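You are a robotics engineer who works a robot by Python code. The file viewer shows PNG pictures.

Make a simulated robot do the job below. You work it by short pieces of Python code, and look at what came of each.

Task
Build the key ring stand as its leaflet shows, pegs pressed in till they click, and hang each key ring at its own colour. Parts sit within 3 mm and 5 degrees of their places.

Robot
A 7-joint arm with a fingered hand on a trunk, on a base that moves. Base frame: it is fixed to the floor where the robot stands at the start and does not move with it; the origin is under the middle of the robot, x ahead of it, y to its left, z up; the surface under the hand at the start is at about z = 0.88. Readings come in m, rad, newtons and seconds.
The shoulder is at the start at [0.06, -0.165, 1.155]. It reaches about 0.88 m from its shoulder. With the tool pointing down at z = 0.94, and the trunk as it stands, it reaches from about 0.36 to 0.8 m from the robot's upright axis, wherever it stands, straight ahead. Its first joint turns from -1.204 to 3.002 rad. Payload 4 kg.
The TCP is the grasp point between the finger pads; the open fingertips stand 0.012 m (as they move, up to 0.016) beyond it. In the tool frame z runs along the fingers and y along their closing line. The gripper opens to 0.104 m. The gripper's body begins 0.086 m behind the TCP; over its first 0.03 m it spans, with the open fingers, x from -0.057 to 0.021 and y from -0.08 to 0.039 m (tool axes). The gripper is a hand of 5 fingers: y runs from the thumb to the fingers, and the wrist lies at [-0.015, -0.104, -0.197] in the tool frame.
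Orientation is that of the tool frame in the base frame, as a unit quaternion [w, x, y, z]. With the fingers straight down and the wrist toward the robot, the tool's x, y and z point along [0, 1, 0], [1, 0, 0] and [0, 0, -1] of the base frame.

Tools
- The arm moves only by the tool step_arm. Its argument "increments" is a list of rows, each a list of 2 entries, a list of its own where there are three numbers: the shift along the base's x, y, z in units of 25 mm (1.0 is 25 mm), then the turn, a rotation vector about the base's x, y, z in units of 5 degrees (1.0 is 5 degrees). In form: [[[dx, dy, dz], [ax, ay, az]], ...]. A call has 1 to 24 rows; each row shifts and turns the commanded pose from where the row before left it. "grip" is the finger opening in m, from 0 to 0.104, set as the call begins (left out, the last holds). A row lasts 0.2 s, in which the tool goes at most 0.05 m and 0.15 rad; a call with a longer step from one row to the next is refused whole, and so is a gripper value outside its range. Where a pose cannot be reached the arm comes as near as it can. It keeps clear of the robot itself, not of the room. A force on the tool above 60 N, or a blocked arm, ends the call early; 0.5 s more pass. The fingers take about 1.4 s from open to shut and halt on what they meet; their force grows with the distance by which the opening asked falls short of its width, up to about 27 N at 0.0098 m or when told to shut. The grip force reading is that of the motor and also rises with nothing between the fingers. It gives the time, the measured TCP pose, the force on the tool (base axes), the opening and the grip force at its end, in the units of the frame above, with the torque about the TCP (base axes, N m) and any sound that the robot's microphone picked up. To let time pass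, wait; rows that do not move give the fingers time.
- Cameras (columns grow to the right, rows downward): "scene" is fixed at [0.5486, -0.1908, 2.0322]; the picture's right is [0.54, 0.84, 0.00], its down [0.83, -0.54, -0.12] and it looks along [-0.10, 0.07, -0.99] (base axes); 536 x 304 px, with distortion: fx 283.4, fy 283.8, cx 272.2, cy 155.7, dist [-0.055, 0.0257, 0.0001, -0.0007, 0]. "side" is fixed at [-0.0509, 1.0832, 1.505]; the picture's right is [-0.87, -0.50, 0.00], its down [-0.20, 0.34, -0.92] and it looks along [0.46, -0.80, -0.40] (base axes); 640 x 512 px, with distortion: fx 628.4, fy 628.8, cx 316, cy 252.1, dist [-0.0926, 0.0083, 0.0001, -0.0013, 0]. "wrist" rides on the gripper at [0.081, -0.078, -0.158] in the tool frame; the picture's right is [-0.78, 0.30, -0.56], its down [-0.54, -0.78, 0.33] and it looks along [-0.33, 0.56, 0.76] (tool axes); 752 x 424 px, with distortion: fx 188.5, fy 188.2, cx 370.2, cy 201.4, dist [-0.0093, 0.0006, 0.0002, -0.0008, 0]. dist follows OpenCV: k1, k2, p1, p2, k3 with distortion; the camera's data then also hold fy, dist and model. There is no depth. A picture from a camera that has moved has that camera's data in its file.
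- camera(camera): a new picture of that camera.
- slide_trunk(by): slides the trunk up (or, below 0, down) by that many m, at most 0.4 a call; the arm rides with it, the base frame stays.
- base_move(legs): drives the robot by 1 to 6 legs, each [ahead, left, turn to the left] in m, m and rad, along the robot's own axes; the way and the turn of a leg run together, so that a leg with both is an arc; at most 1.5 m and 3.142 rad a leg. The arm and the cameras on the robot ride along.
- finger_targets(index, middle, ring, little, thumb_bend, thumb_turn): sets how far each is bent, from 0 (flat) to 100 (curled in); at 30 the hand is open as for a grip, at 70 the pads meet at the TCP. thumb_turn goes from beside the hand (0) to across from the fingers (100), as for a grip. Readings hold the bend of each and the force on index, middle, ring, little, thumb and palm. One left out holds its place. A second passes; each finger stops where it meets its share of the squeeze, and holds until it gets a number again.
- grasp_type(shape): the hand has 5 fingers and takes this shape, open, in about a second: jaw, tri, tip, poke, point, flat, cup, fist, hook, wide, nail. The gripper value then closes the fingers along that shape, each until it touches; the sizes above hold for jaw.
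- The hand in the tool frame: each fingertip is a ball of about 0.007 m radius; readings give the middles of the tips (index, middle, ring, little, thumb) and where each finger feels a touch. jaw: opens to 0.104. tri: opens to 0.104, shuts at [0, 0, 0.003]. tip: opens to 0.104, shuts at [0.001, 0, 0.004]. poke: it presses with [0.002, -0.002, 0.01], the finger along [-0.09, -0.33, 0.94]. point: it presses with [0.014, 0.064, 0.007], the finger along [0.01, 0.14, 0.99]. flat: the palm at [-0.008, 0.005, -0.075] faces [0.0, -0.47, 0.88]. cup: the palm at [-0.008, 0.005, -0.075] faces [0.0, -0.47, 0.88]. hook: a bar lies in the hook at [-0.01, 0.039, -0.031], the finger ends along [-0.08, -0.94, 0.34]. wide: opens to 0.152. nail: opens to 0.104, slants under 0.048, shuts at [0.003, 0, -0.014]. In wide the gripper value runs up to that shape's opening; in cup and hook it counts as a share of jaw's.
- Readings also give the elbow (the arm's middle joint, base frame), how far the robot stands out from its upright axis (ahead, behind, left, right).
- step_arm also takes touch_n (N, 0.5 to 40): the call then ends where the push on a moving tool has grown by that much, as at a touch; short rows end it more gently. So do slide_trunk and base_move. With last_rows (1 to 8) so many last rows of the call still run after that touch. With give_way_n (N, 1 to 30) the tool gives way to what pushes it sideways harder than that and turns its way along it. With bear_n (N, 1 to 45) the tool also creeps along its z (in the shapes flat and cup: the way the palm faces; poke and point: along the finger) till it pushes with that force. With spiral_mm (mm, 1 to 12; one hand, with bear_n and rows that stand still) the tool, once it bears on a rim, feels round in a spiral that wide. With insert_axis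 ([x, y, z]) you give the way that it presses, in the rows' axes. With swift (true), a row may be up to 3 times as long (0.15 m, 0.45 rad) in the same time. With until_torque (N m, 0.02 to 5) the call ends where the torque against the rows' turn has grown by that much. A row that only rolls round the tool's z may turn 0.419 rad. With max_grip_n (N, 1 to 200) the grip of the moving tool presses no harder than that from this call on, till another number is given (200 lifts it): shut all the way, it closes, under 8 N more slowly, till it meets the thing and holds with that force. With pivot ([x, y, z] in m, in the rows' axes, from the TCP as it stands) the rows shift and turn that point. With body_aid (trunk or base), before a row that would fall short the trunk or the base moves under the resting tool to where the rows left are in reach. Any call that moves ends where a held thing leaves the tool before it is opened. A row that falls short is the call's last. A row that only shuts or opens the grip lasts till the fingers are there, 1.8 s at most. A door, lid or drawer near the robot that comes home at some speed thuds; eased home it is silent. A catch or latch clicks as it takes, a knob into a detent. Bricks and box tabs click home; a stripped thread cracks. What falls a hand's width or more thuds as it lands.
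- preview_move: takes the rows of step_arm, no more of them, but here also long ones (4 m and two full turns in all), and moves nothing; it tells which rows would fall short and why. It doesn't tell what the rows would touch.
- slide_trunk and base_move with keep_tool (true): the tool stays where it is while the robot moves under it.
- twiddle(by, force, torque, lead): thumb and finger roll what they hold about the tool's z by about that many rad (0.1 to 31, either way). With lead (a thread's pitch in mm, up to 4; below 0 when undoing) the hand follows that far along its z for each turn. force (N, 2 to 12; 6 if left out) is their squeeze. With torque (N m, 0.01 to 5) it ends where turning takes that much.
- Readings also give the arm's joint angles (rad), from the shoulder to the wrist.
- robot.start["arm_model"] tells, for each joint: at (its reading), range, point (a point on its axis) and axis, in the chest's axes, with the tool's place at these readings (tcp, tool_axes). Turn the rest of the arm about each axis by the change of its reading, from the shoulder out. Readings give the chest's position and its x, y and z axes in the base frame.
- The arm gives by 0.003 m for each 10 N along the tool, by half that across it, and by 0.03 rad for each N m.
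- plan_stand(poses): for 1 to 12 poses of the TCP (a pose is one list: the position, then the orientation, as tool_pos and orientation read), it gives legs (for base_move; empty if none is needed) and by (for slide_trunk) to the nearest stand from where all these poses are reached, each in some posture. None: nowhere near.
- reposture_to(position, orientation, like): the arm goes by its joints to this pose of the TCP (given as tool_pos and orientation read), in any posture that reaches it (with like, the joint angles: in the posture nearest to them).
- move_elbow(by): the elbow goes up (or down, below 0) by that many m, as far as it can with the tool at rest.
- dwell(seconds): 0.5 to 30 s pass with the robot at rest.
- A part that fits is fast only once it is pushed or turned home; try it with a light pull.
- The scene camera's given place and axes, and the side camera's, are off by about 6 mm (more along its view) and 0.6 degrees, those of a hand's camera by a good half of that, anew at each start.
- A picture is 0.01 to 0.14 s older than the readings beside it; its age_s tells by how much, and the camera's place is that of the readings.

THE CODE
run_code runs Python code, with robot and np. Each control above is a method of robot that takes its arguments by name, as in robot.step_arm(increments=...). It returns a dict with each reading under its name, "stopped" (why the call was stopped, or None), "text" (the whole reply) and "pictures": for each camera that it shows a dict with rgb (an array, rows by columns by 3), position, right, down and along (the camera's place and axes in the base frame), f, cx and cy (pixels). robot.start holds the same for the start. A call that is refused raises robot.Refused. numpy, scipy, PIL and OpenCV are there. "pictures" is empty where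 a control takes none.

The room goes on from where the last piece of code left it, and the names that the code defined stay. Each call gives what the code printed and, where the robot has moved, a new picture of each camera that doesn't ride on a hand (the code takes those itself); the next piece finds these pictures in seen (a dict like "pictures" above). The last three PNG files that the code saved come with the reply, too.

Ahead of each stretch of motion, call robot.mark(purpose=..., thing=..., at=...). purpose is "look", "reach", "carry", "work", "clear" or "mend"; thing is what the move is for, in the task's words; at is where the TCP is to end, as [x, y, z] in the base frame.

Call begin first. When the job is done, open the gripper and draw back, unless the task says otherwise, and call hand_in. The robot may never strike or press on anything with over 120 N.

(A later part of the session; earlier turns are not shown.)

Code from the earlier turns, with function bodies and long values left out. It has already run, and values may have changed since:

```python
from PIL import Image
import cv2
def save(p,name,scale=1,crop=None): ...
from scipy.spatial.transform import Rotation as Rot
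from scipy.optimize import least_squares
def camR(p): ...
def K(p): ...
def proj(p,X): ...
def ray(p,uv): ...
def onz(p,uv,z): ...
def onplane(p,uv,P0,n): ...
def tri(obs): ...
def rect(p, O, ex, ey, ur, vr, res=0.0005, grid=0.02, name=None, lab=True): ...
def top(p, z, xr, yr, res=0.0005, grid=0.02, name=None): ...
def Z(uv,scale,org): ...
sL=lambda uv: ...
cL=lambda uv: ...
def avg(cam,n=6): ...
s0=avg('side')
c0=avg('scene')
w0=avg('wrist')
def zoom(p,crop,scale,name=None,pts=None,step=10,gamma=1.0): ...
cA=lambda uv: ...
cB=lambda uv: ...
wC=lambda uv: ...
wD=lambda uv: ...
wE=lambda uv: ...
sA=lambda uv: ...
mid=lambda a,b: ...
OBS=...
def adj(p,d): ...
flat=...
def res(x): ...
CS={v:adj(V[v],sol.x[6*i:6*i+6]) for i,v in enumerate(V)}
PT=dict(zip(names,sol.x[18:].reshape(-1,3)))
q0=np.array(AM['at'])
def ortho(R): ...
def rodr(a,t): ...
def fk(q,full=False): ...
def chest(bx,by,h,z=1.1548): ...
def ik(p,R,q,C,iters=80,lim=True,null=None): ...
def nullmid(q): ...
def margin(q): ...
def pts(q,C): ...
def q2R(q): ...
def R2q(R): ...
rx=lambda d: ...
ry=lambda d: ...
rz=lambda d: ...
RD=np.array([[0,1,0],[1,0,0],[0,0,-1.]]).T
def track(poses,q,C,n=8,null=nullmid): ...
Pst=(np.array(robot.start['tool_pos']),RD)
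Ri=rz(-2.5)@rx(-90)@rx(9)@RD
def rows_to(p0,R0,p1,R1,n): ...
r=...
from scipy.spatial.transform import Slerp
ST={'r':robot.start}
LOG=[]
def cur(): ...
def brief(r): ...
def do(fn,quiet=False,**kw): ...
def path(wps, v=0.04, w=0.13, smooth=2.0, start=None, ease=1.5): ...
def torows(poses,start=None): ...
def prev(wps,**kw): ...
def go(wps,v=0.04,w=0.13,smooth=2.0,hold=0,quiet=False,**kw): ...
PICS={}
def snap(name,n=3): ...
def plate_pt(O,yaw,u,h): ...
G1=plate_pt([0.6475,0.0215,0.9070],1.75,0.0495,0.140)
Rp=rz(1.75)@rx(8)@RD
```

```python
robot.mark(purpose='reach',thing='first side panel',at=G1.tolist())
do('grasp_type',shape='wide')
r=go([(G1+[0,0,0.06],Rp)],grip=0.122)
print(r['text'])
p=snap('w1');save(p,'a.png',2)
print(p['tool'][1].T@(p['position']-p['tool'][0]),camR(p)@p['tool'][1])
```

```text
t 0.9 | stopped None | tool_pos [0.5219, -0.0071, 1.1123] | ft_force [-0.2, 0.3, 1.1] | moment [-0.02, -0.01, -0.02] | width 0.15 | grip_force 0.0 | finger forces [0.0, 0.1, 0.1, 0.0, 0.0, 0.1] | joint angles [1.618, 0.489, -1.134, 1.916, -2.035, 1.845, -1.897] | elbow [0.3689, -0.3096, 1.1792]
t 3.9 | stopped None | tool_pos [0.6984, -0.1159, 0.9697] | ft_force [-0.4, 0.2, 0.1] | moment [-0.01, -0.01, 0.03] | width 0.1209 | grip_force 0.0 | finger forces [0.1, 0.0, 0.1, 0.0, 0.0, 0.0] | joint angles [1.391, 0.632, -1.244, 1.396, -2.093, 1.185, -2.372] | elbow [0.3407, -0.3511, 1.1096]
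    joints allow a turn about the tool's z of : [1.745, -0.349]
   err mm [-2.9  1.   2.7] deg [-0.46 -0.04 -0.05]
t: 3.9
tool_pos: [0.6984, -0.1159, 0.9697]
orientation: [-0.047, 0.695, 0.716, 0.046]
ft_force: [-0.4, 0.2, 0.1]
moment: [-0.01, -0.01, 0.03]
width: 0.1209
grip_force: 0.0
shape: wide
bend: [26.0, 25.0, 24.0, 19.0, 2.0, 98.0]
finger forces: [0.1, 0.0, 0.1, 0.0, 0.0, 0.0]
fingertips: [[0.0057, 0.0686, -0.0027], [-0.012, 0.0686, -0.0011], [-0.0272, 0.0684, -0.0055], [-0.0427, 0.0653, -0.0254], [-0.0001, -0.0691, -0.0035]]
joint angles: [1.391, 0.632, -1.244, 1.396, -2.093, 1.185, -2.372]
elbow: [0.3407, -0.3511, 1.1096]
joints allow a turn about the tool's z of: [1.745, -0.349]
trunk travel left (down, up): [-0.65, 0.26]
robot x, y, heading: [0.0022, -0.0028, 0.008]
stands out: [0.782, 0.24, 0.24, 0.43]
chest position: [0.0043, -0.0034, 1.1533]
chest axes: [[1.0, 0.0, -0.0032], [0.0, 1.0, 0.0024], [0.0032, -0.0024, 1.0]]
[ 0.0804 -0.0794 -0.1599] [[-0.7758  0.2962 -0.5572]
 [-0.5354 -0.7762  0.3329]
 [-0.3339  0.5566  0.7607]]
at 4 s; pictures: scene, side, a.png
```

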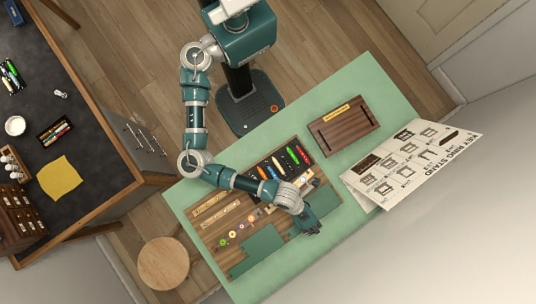

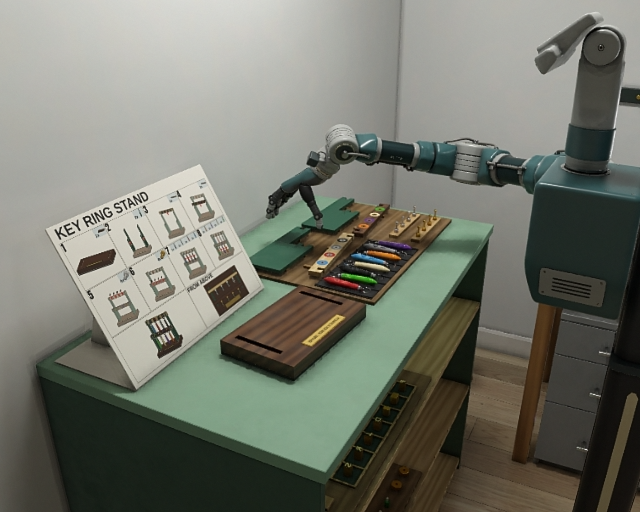

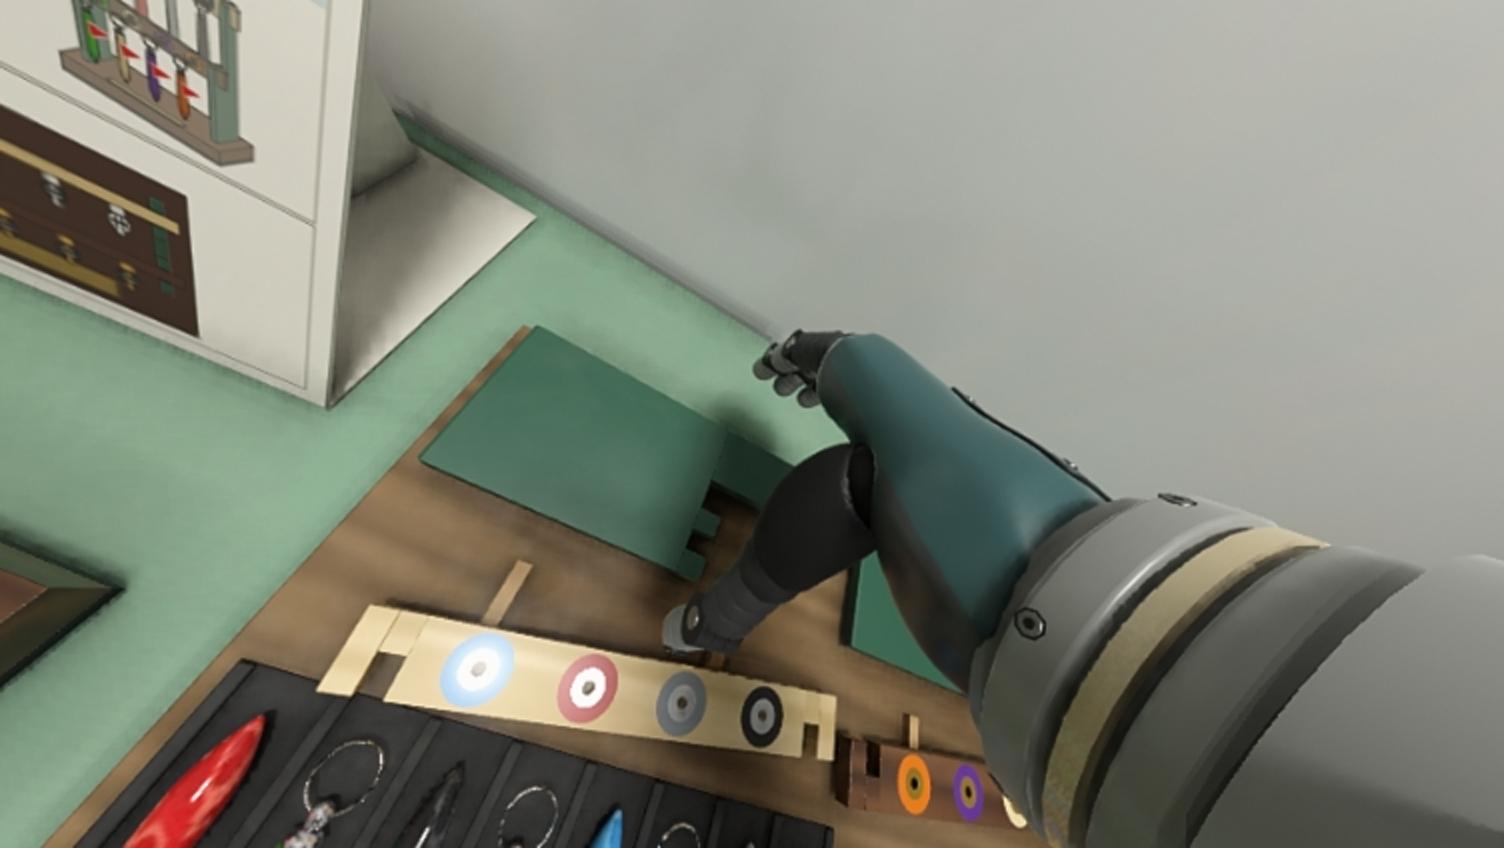

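```python
p=PICS['w1']
zoom(p,(195,150,400,310),9,'a.png',pts=[proj(p,PT[n]) for n in ['p1nb','p1fb','p1st','trBL']])
zoom(p,(150,270,520,424),5,'b.png',pts=[proj(p,PT[n]) for n in ['blue','red','grey','black','orange','purple','p2nb']])
zoom(p,(0,0,200,320),5,'c.png',pts=[proj(p,PT[n]) for n in ['fBR','bBR']])
```

```text
at 4 s; pictures: a.png, b.png, c.png
```

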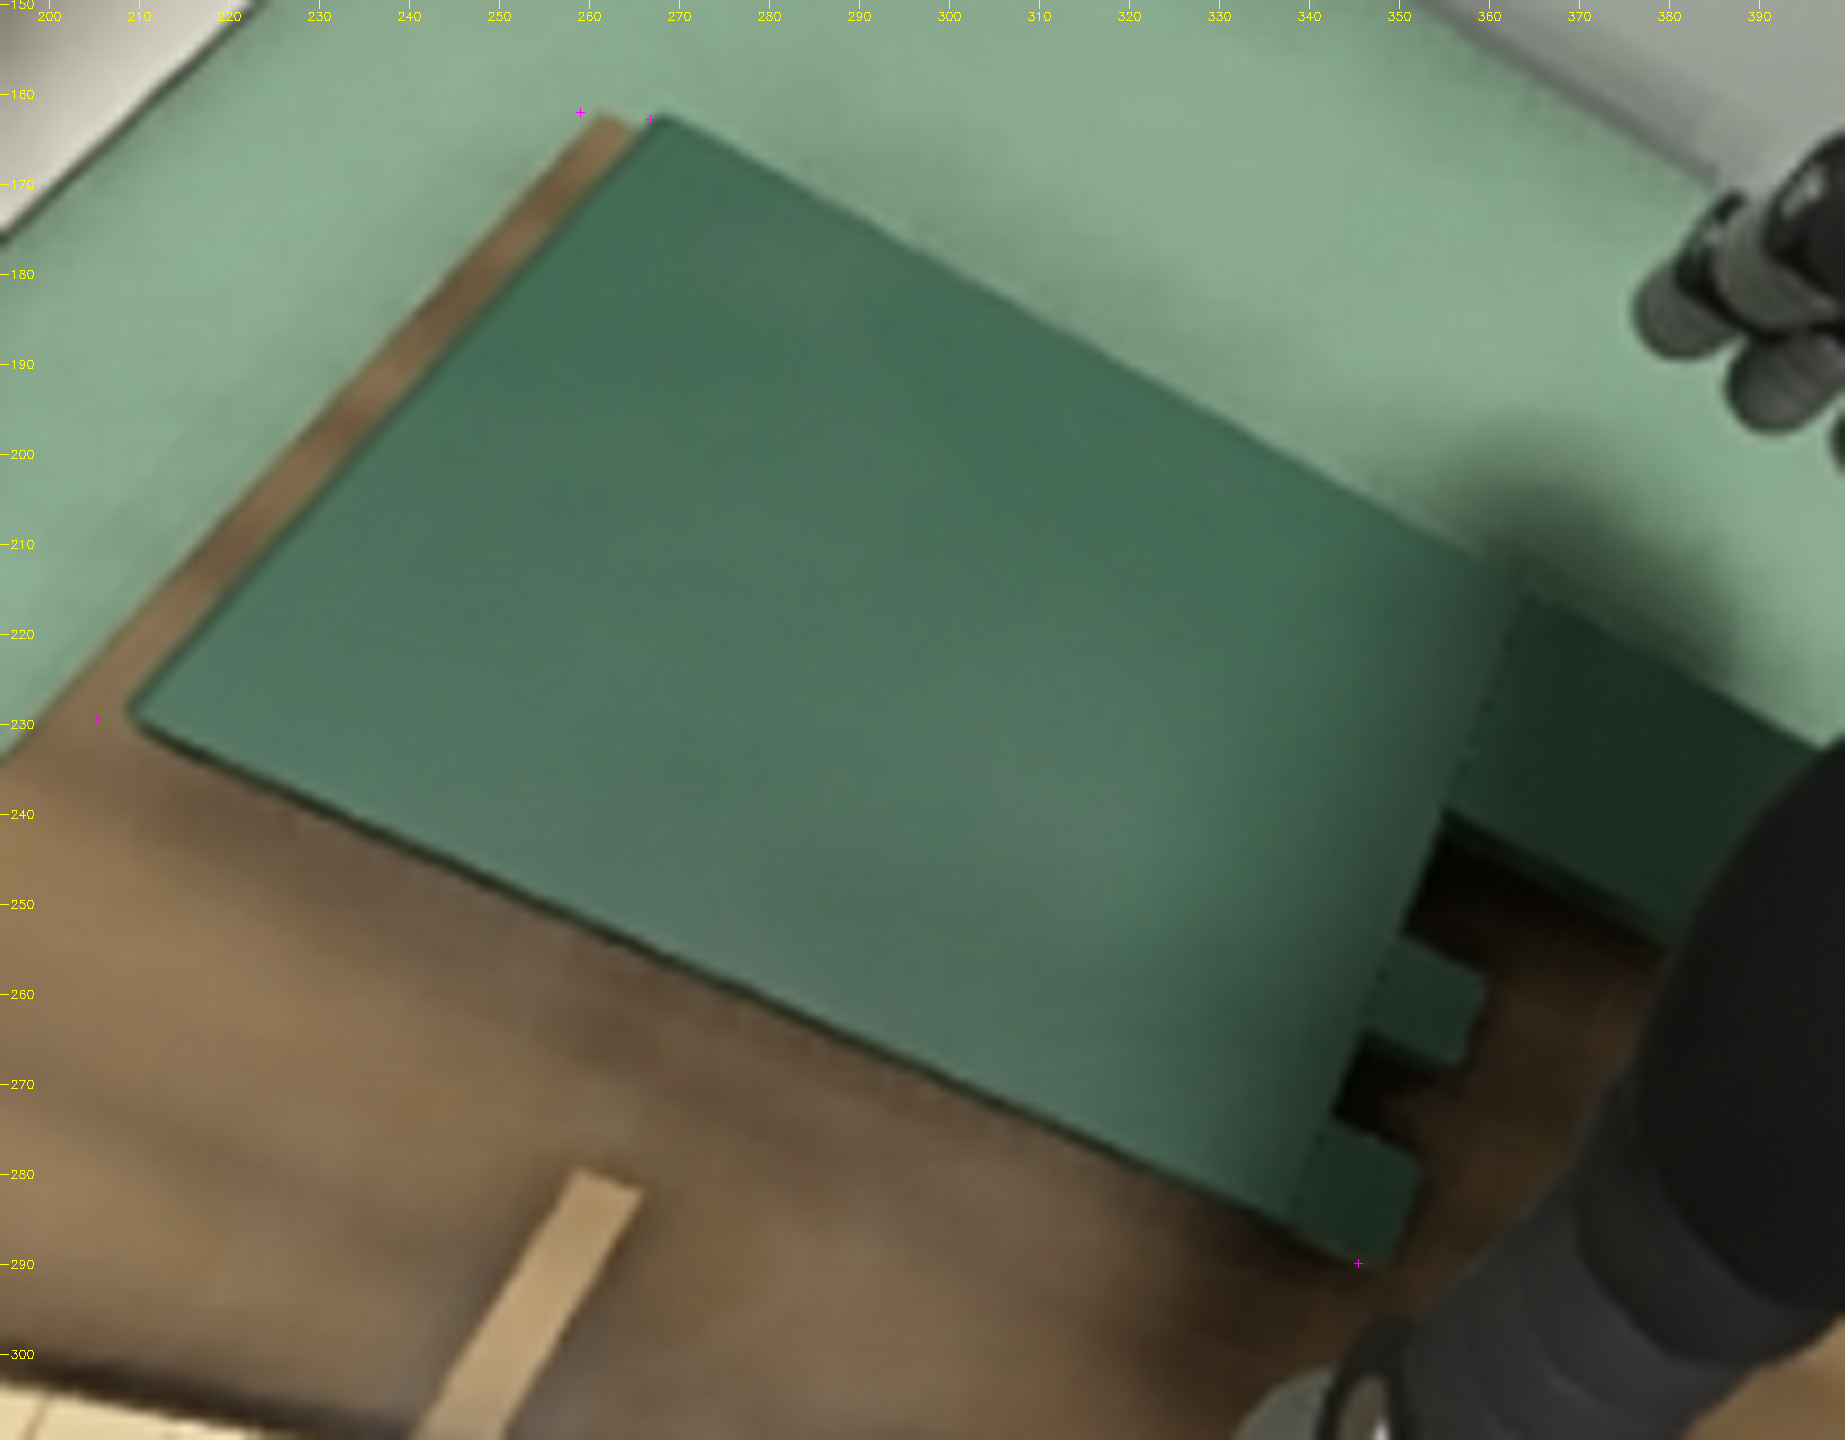

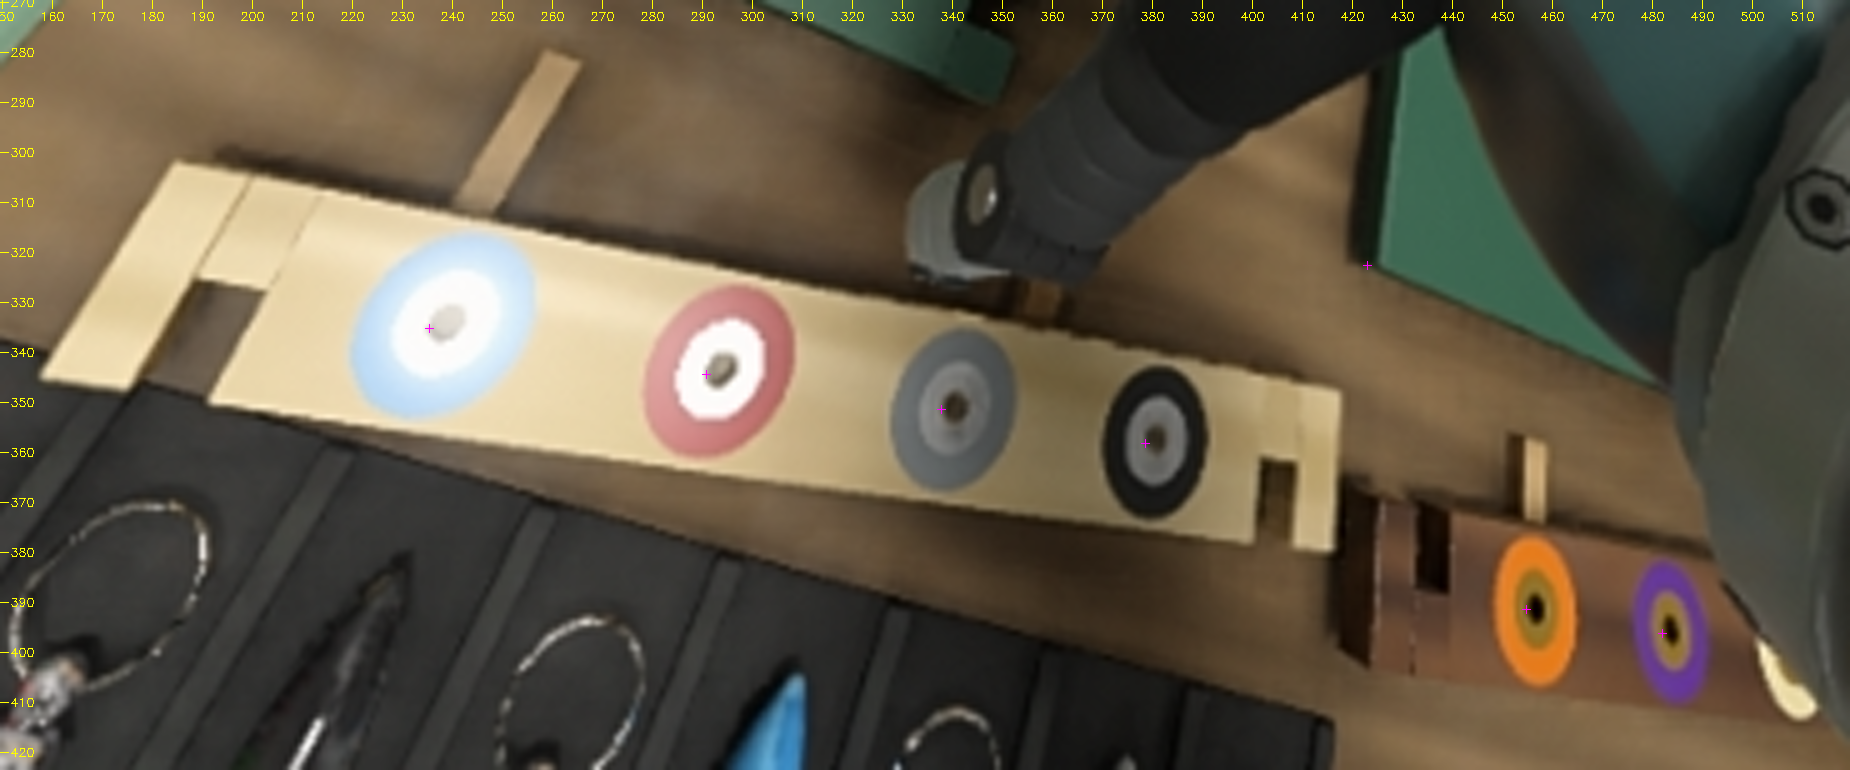

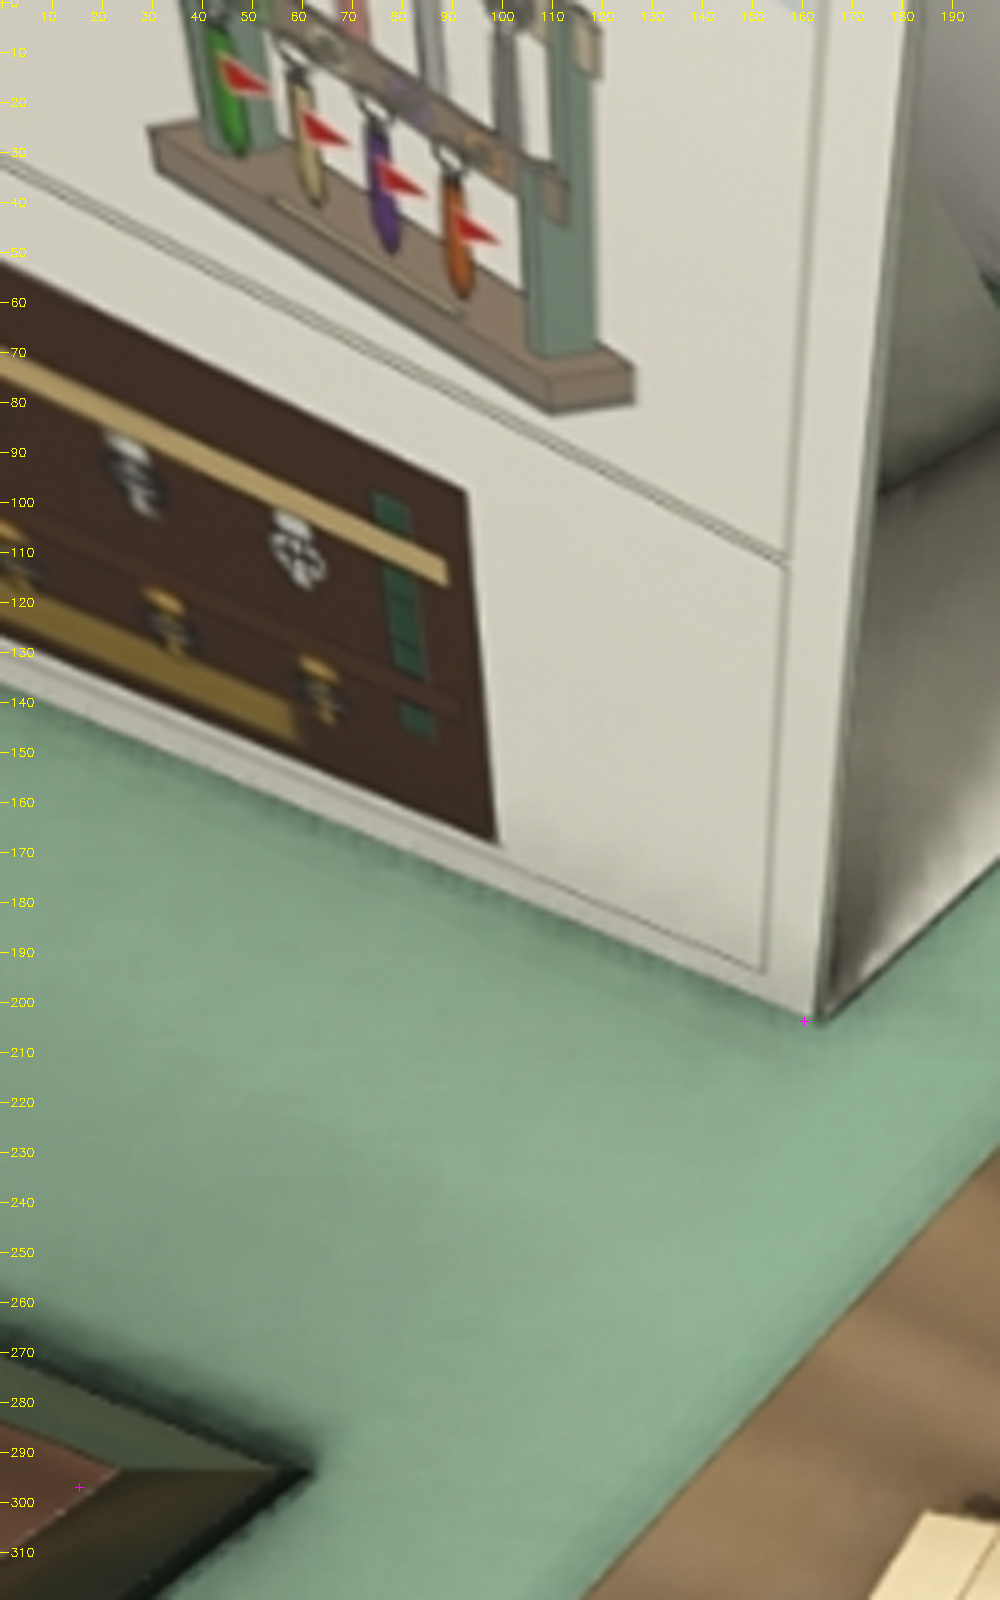

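```python
a1=lambda uv:Z(uv,9,(195,150)); b1=lambda uv:Z(uv,5,(150,270)); c1=lambda uv:Z(uv,5,(0,0))
def addobs(v,d):
    for n,uv in d.items(): OBS.setdefault(n,{})[v]=np.array(uv,float)
addobs('w1',{'p1nb':a1((131,710)),'p1fb':a1((664,111)),'p1st':a1((1385,1265)),'trBL':a1((602,111)),
 'blue':b1((446,322)),'red':b1((720,369)),'grey':b1((954,407)),'black':b1((1156,439)),'orange':b1((1535,609)),'purple':b1((1670,630)),'p2nb':b1((1377,262)),
 'fBR':c1((815,1017)),'bBR':c1((122,1471))})
OBS['p1nb'].pop('c',None)
addobs('w0',{'faTR':wC((1760,236)),'faBR':wC((1672,399))});addobs('w1',{'faTR':c1((467,492)),'faBR':c1((499,846))})
addobs('c',{'faTR':cB((840,1084)),'faBR':cB((725,1013))});addobs('s',{'faTR':sL((1001,549)),'faBR':sL((1073,692))})
def he(p,d):
    # correction in the camera's own frame
    R=camR(p);q=dict(p);q['position']=p['position']+R.T@d[:3]
    q['right'],q['down'],q['along']=Rot.from_rotvec(d[3:]).as_matrix().T@R;return q
def BA(show=True):
    global CS,PT,HE
    V={'c':c0,'s':s0};used=set(v for n in OBS for v in OBS[n]);V.update({k:PICS[k] for k in PICS if k in used})
    vs=list(V);names=[n for n in OBS if len(OBS[n])>1];nv=len(vs)
    X0=np.array([tri([(V[v],uv) for v,uv in OBS[n].items()])[0] for n in names])
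    def cams(x): return {v:adj(V[v] if v in 'cs' else he(V[v],x[:6]),x[6+6*i:12+6*i]) for i,v in enumerate(vs)}
    idx={v:[i for i,n in enumerate(names) if v in OBS[n]] for v in vs};uvs={v:np.array([OBS[names[i]][v] for i in idx[v]]) for v in vs}
    def res(x):
        cs=cams(x);X=x[6+6*nv:].reshape(-1,3);o=[x[:6]/([.003]*3+[.005]*3)]
        for i,v in enumerate(vs):
            o.append(x[6+6*i:12+6*i]/([.006]*3+[.008]*3 if v in 'cs' else [.0006]*3+[.0015]*3))
            o.append(((proj(cs[v],X[idx[v]])-uvs[v])/0.3).ravel())
        for g in flat:
            z=np.array([X[names.index(n),2] for n in g]);o.append((z-z.mean())/0.0003)
        return np.concatenate(o)
    sol=least_squares(res,np.r_[np.zeros(6+6*nv),X0.ravel()],loss='soft_l1',f_scale=2)
    HE=sol.x[:6];CS=cams(sol.x);PT=dict(zip(names,sol.x[6+6*nv:].reshape(-1,3)))
    print('HE',HE)
    for i,v in enumerate(vs): print(v,sol.x[6+6*i:12+6*i])
    if show:
        for n in names: print(n,PT[n],[(v,np.round(proj(CS[v],PT[n])-uv,1).tolist()) for v,uv in OBS[n].items()])
BA()
p=PICS['w1'];tp,tR=p['tool']
for q in (p,he(p,HE)): print(proj(q,tp+np.array(p['r']['fingertips'])@tR.T))
print(a1((1683,312)),a1((1775,386)))
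```

```text
HE [-0.0016  0.0013  0.0027  0.0009  0.0021 -0.0012]
c [ 0.     -0.0004  0.0097  0.0065 -0.0063  0.0059]
s [ 0.0012  0.0036  0.0018  0.0014  0.0038 -0.0051]
w0 [ 0.0003 -0.0003 -0.0002 -0.0005 -0.0006 -0.0009]
w1 [-0.0003  0.0002  0.0001  0.0003  0.0004  0.001 ]
blue [ 0.5847 -0.0584  0.91  ] [('c', [0.3, 0.0]), ('s', [0.1, 0.0]), ('w0', [0.0, -0.0]), ('w1', [0.0, 0.0])]
red [ 0.5919 -0.1056  0.91  ] [('c', [0.4, -0.1]), ('s', [0.2, 0.0]), ('w0', [0.1, -0.1]), ('w1', [0.0, 0.0])]
grey [ 0.5993 -0.1526  0.91  ] [('c', [0.2, 0.0]), ('s', [0.3, -0.0]), ('w1', [0.0, -0.1])]
black [ 0.6066 -0.1998  0.9101] [('c', [0.2, 0.2]), ('s', [0.1, 0.2]), ('w1', [0.0, 0.0])]
orange [ 0.6031 -0.3136  0.9101] [('c', [0.1, 0.0]), ('s', [0.3, 0.1]), ('w1', [0.0, -0.1])]
purple [ 0.609  -0.3612  0.91  ] [('c', [0.1, 0.1]), ('s', [0.1, -0.1]), ('w0', [-0.1, -0.1]), ('w1', [0.0, 0.0])]
cream [ 0.6151 -0.4085  0.91  ] [('c', [0.1, 0.0]), ('s', [0.1, -0.1])]
green [ 0.6206 -0.4559  0.91  ] [('c', [0.1, 0.0]), ('s', [0.0, -0.1])]
p1nb [0.65   0.0193 0.9061] [('s', [-0.3, -0.4]), ('w0', [0.2, 0.5]), ('w1', [-0.1, -0.1])]
p1fb [0.7486 0.0225 0.9063] [('c', [0.5, -0.5]), ('w0', [-0.1, -0.1]), ('w1', [0.2, 0.2])]
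p1st [ 0.6543 -0.1386  0.9063] [('c', [0.1, -0.2]), ('s', [-0.0, 0.0]), ('w0', [0.6, 0.7]), ('w1', [-0.1, -0.2])]
p2nb [ 0.659  -0.2549  0.9063] [('c', [0.1, 0.1]), ('s', [-0.0, -0.0]), ('w1', [-0.0, 0.1])]
p2fb [ 0.7549 -0.251   0.9062] [('c', [-0.1, -0.1]), ('s', [-0.1, -0.2])]
p2st [ 0.6634 -0.4136  0.9064] [('c', [-0.1, 0.1]), ('s', [-0.0, 0.4])]
p2tn [ 0.7272 -0.5081  0.9064] [('c', [-0.1, 0.1]), ('s', [-0.1, 0.4])]
trFR [ 0.4332 -0.5314  0.8905] [('c', [0.0, -0.5]), ('s', [0.0, 0.1]), ('w0', [0.4, -0.2])]
trBL [0.7526 0.0347 0.8906] [('c', [-0.0, -0.2]), ('w0', [0.0, 0.1]), ('w1', [0.0, -0.1])]
trFL [0.417  0.0243 0.8907] [('s', [0.1, 0.2]), ('w0', [0.1, -0.0])]
brBL [ 0.471  -0.3204  0.8994] [('c', [-0.2, -0.2]), ('s', [0.2, -0.0]), ('w0', [-0.1, -0.3])]
brFL [ 0.4494 -0.3216  0.8994] [('c', [-0.1, 0.2]), ('s', [-0.3, -0.1]), ('w0', [-0.2, 0.3])]
brFR [ 0.4548 -0.5023  0.8993] [('c', [0.1, -0.1]), ('s', [-0.1, -0.3]), ('w0', [0.0, 0.1])]
siBL [ 0.5314 -0.318   0.8994] [('c', [-0.1, -0.0]), ('s', [-0.2, -0.0]), ('w0', [-0.0, 0.1])]
siFL [ 0.5087 -0.3191  0.8994] [('c', [-0.1, 0.1]), ('s', [-0.4, 0.0]), ('w0', [-0.0, 0.3])]
siFR [ 0.5145 -0.5007  0.8994] [('c', [-0.1, 0.0]), ('s', [0.3, -0.1]), ('w0', [-0.2, -0.2])]
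bFL [0.4182 0.3371 0.9124] [('c', [-0.2, 0.1]), ('s', [-0.0, 0.1])]
bBL [0.5774 0.3308 0.9122] [('c', [0.2, -0.0]), ('s', [-0.0, -0.3]), ('w0', [-0.1, 0.1])]
bBR [0.5661 0.0724 0.9123] [('s', [-0.4, 0.0]), ('w0', [0.3, -0.0]), ('w1', [-0.1, 0.1])]
bFR [0.4073 0.0792 0.9122] [('s', [0.8, -0.6]), ('w0', [-0.1, -0.4])]
lFL [0.4237 0.2697 0.9135] [('c', [-0.3, 0.1]), ('s', [-0.2, -0.0]), ('w0', [-0.0, 0.1])]
lBL [0.4452 0.2682 0.9147] [('c', [0.0, 0.3]), ('s', [-0.3, -0.1]), ('w0', [-0.0, 0.2])]
lBR [0.4394 0.1453 0.9133] [('c', [-0.3, -0.4]), ('s', [-0.4, -0.0]), ('w0', [0.0, 0.1])]
lFR [0.4185 0.1461 0.9128] [('c', [0.0, -0.6]), ('s', [0.7, 0.0]), ('w0', [0.1, -0.4])]
sLF [0.4591 0.3112 0.9124] [('c', [-0.3, 0.1]), ('s', [-0.0, 0.1]), ('w0', [0.0, -0.0])]
sLB [0.5591 0.307  0.9124] [('c', [0.3, 0.1]), ('s', [0.1, 0.1]), ('w0', [0.0, 0.0])]
sRF [0.45   0.1027 0.9125] [('c', [-0.5, 0.1]), ('s', [0.5, 0.3]), ('w0', [-0.0, -0.4])]
sRB [0.5499 0.098  0.9124] [('c', [-0.1, 0.3]), ('s', [0.1, 0.2]), ('w0', [-0.0, -0.0])]
fTL [0.7796 0.5017 1.1442] [('s', [0.1, 0.1]), ('c', [0.3, 0.1])]
fTR [0.805  0.0845 1.1456] [('s', [-0.0, 0.3]), ('c', [-0.3, 0.0]), ('w0', [0.1, -0.2])]
fBR [0.6558 0.0762 0.8848] [('s', [-0.3, -0.4]), ('c', [-0.3, 0.1]), ('w0', [-0.6, 0.3]), ('w1', [0.1, -0.0])]
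fBL [0.6294 0.493  0.8846] [('s', [0.1, 0.1]), ('w0', [0.0, -0.1])]
faTR [0.6904 0.1304 0.9552] [('w0', [0.1, 0.2]), ('w1', [-0.1, 0.1]), ('c', [0.0, 0.1]), ('s', [-0.5, -0.2])]
faBR [0.6568 0.1287 0.8959] [('w0', [-0.2, 0.2]), ('w1', [0.0, 0.0]), ('c', [0.1, 0.1]), ('s', [-0.1, -0.2])]
[[381.9765 182.681 ]
 [391.9558 191.3003]
 [403.1406 196.8237]
 [423.4917 200.0146]
 [343.2878 309.3346]]
[[383.0943 181.5407]
 [393.1283 190.3104]
 [404.4162 195.9174]
 [425.0747 199.1122]
 [344.2958 309.8321]]
[381.5556 184.2222] [391.7778 192.4444]
at 4 s; pictures: none, as the robot has not moved
```

```python
from scipy.ndimage import map_coordinates,gaussian_filter1d
def edgepts(p,A,B,inside,rng=2.5,n=None,first=0.45,minstr=5,trim=2.0,mask=None):
    # returns list of (s, uv, normal) for edge points near the projected segment; 'inside' is a 3D point on the object's side
    A=np.array(A,float);B=np.array(B,float);im=p.setdefault('_f',p['rgb'].astype(np.float32));H,W=im.shape[:2]
    L=np.linalg.norm(proj(p,A)-proj(p,B));n=n or int(np.clip(L/3,2,40));m=min(0.35,trim/max(L,1e-6))
    ss=np.linspace(m,1-m,n);X=A+ss[:,None]*(B-A);uv=proj(p,X);t=proj(p,X+1e-3*(B-A))-uv;t/=np.linalg.norm(t,axis=1)[:,None]+1e-12
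    nn=np.c_[-t[:,1],t[:,0]];ins=np.array(inside,float)-A;d=(B-A)/np.linalg.norm(B-A);ins-=d*np.dot(ins,d);ins*=0.001/np.linalg.norm(ins)
    sg=np.sign(((proj(p,X+ins)-uv)*nn).sum(1));nn*=-sg[:,None]
    ds=np.arange(-rng-1,rng+1.01,0.125);out=[]
    for s,u,tt,nv in zip(ss,uv,t,nn):
        if not(4<u[0]<W-5 and 4<u[1]<H-5): continue
        if mask is not None and mask[int(u[1]),int(u[0])]: continue
        pr=0
        for k in (-1,0,1):
            c=u+k*tt+ds[:,None]*nv
            pr=pr+np.stack([map_coordinates(im[...,ch],[c[:,1],c[:,0]],order=1) for ch in range(3)],-1)/3
        g=np.linalg.norm(gaussian_filter1d(pr,4,axis=0,order=1,mode='nearest'),axis=1)*8
        pk=[i for i in range(8,len(ds)-8) if g[i]>=g[i-1] and g[i]>g[i+1]]
        if not pk: continue
        mx=max(g[i] for i in pk)
        if mx<minstr: continue
        i=[i for i in pk if g[i]>=first*mx][0]
        off=ds[i]+0.125*0.5*(g[i-1]-g[i+1])/(g[i-1]-2*g[i]+g[i+1]-1e-9)
        out.append((s,u+off*nv,nv))
    return out
def fit(model,x0,sig,iters=(3.5,2,1.5),verbose=True,**kw):
    # model(x) -> list of (camera, A, B, inside[,opts])
    x=np.array(x0,float);x0=x.copy();sig=np.array(sig,float)
    for rng in iters:
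        M=model(x);E=[edgepts(m[0],m[1],m[2],m[3],rng,**{**kw,**(m[4] if len(m)>4 else {})}) for m in M]
        E=[(np.array([e[0] for e in es]),np.array([e[1] for e in es]),np.array([e[2] for e in es])) if es else None for es in E]
        def parts(x): return [((proj(m[0],np.array(m[1])+e[0][:,None]*(np.array(m[2])-m[1]))-e[1])*e[2]).sum(1) if e else np.zeros(0) for m,e in zip(model(x),E)]
        sol=least_squares(lambda z:np.r_[np.concatenate(parts(x0+z*sig))/0.3,z],(x-x0)/sig,loss='soft_l1',diff_step=None,x_scale=1.0)
        x=x0+sol.x*sig
    P=parts(x);cov=np.linalg.inv(sol.jac.T@sol.jac)
    if verbose:
        print('x',x);print('sd',np.sqrt(np.diag(cov))*sig)
        print('res',[(len(q),round(float(np.median(q)),2),round(float(np.median(np.abs(q-np.median(q)))),2)) if len(q) else None for q in P])
    fit.E=E;fit.M=model(x)
    return x
def overlay(p,crop,scale,name,segs=None,E=None,gamma=1.0,pts=None):
    a=zoom(p,crop,scale,step=20,gamma=gamma,pts=pts);f=lambda uv:((np.array(uv)-crop[:2]+.5)*scale-.5)
    for m in (segs or []):
        A,B=(m[1],m[2]) if isinstance(m[0],dict) else m[:2]
        cam=m[0] if isinstance(m[0],dict) else p
        if cam['rgb'] is not p['rgb']: continue
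        L=f(proj(cam,np.linspace(A,B,12)));cv2.polylines(a,[np.clip(L*8,-1e6,1e6).astype(np.int32)],False,(255,0,255),1,cv2.LINE_AA,3)
    if name: Image.fromarray(a).save(name)
    return a
def pmodel(cam,O,R,W=0.099,T=0.009,H1=0.144,H2=0.1585,which='all'):
    # plate axes: u,h,n (n = normal of the seen face); O = bottom front corner of that face
    P=lambda u,h,n=0:O+R@np.array([u,h,n]);c=P(W/2,0.07)
    return [(cam,P(0,0),P(W,0),c),(cam,P(0,0),P(0,H2),c),(cam,P(W,0),P(W,0.14),c)],P
def m1(x):
    R=rz(x[3])@np.array([[1,0,0],[0,-1,0],[0,0,1.]]);O=np.array(x[:3]);W,T,H2,u1,u2,u3,u4,H1=x[4:];out=[]
    for cam in (CS['w0'],CS['w1']):
        s,P=pmodel(cam,O,R,W,T,H1,H2)
        if cam is CS['w0']: s[2]=(cam,P(W,0),P(W,0.09),P(0,0))
        out+=s
        out+=[(cam,P(0,0.005,-T),P(0,0.13,-T),P(-0.01,0.05,-T),{'first':0.9})] if cam is CS['w0'] else []
    out+=[(cam,P(0,H2),P(u1,H2),P(0,0)),(cam,P(u2,H2),P(u3,H2),P(0,0)),(cam,P(u1,H1),P(u1,H2),P(0,0)),(cam,P(u2,H1),P(u2,H2),P(W,0)),(cam,P(u3,H1),P(u3,H2),P(0,0)),(cam,P(u4,H1),P(u4,0.175),P(W,0)),(cam,P(u3,H1),P(u4,H1),P(0,0)),(cam,P(u1,H1),P(u2,H1),P(0,0))]
    return out
x=fit(m1,[0.65,0.0193,0.9062,1.7,0.099,0.009,0.1585,0.014,0.027,0.041,0.060,0.144],[.003,.003,.001,1,.002,.002,.002,.002,.002,.002,.002,.002])
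overlay(CS['w1'],(195,150,400,310),8,'a.png',fit.M,gamma=0.6);X_P1=x
```

```text
x [ 0.6494  0.0187  0.906   1.8745  0.1    -0.0001  0.1583  0.0136  0.0262  0.0399  0.0598  0.1434]
sd [0.0001 0.0001 0.0003 0.0538 0.0002 0.0004 0.0003 0.0002 0.0002 0.0003 0.0002 0.0002]
res [(11, -0.07, 0.07), (21, 0.04, 0.03), (11, -0.04, 0.04), (17, -0.02, 0.05), (30, 0.07, 0.11), (40, 0.01, 0.06), (34, 0.0, 0.06), (4, 0.04, 0.08), (3, -0.09, 0.14), (3, -0.02, 0.13), (3, -0.07, 0.03), (3, -0.0, 0.1), (7, 0.02, 0.08), (4, -0.02, 0.06), (3, -0.0, 0.04)]
at 4 s; pictures: a.png
```

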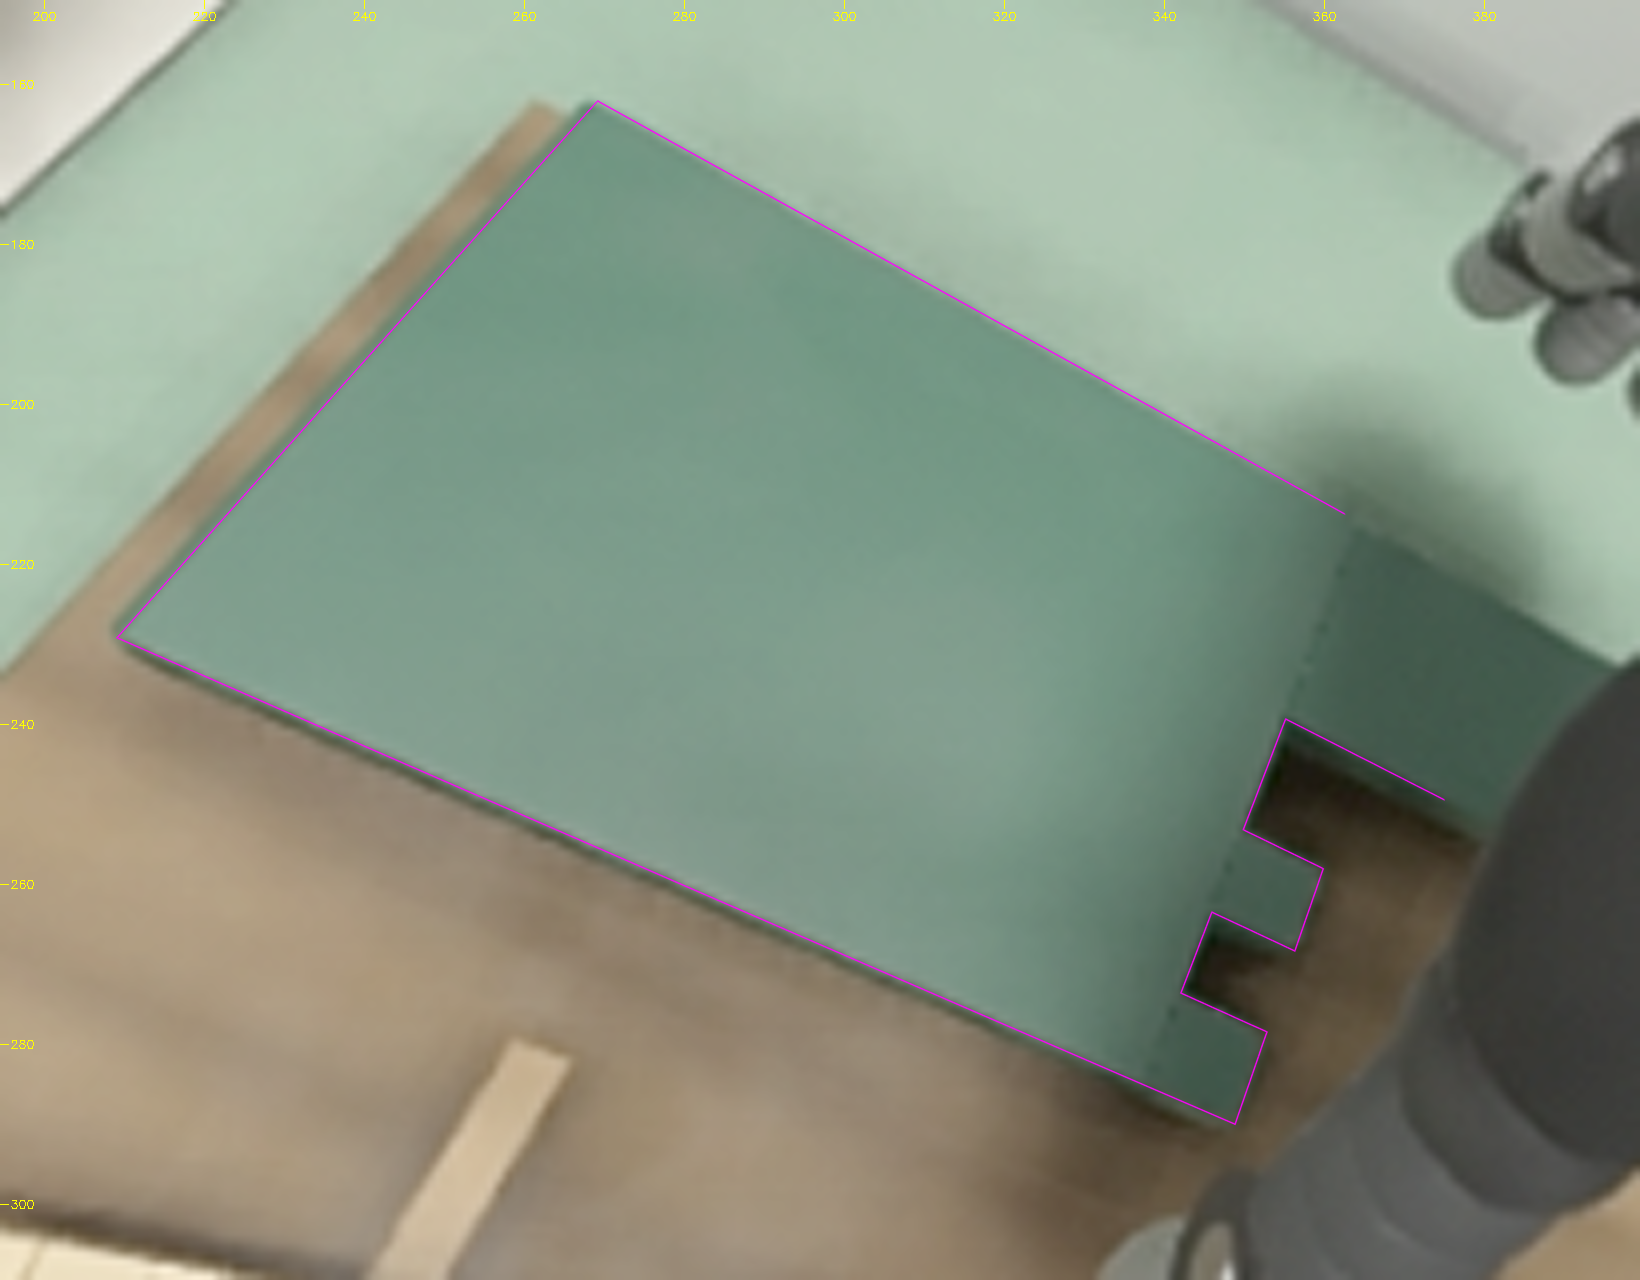

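```python
G1=plate_pt([0.6494,0.0187,0.905],1.87,0.050,0.140);Rp=rz(1.87)@rx(8)@RD
robot.mark(purpose='reach',thing='first side panel',at=G1.tolist())
r=go([(G1,Rp)],v=0.025)
r=do('step_arm',increments=[[[0,0,0],[0,0,0]]],grip=0.085)
print(r['text'])
p=snap('w2');zoom(p,(150,120,480,380),5,'a.png',gamma=0.7)
```

```text
t 5.2 | stopped None | tool_pos [0.704, -0.1195, 0.9022] | ft_force [-0.2, -0.4, -0.3] | moment [0.02, -0.03, -0.01] | width 0.1209 | grip_force 0.1 | finger forces [0.0, 0.0, 0.0, 0.1, 0.0, 0.1] | joint angles [1.292, 0.623, -1.278, 1.344, -2.143, 1.056, -2.374] | elbow [0.3391, -0.3476, 1.0821]
    joints allow a turn about the tool's z of : [1.745, -0.349]
   err mm [ 0.1  0.1 -2.8] deg [ 0.11 -0.13 -0.01]
t 6.5 | stopped None | tool_pos [0.7065, -0.1195, 0.9041] | ft_force [1.5, 1.6, 3.1] | moment [0.04, 0.03, 0.02] | width 0.0978 | grip_force 27.3 | finger forces [16.4, 7.2, 4.3, 0.1, 26.7, 0.0] | joint angles [1.293, 0.625, -1.274, 1.342, -2.136, 1.052, -2.381] | elbow [0.3391, -0.3476, 1.0821]
    mean force : [0.09, -0.07, 0.58]
    touch : [[0.0055, 0.0523, -0.0009], [-0.0108, 0.0518, 0.0037], [-0.0276, 0.0508, 0.0007], None, [0.0019, -0.0488, -0.0014]]
    joints allow a turn about the tool's z of : [1.745, -0.349]
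t: 6.5
tool_pos: [0.7065, -0.1195, 0.9041]
orientation: [-0.052, 0.693, 0.718, 0.051]
ft_force: [1.5, 1.6, 3.1]
mean force: [0.09, -0.07, 0.58]
moment: [0.04, 0.03, 0.02]
width: 0.0978
grip_force: 27.3
shape: wide
bend: [31.0, 32.0, 33.0, 37.0, 32.0, 97.0]
finger forces: [16.4, 7.2, 4.3, 0.1, 26.7, 0.0]
fingertips: [[0.0062, 0.0562, 0.0026], [-0.0109, 0.0562, 0.004], [-0.0274, 0.0565, 0.0007], [-0.0433, 0.0511, -0.0162], [0.0003, -0.0542, 0.0024]]
touch: [[0.0055, 0.0523, -0.0009], [-0.0108, 0.0518, 0.0037], [-0.0276, 0.0508, 0.0007], -, [0.0019, -0.0488, -0.0014]]
joint angles: [1.293, 0.625, -1.274, 1.342, -2.136, 1.052, -2.381]
elbow: [0.3391, -0.3476, 1.0821]
joints allow a turn about the tool's z of: [1.745, -0.349]
trunk travel left (down, up): [-0.65, 0.26]
robot x, y, heading: [0.0022, -0.0028, 0.008]
stands out: [0.781, 0.24, 0.24, 0.427]
chest position: [0.004, -0.0033, 1.1533]
chest axes: [[1.0, 0.0001, -0.003], [-0.0001, 1.0, 0.0024], [0.003, -0.0024, 1.0]]
at 7 s; pictures: scene, side, a.png
```

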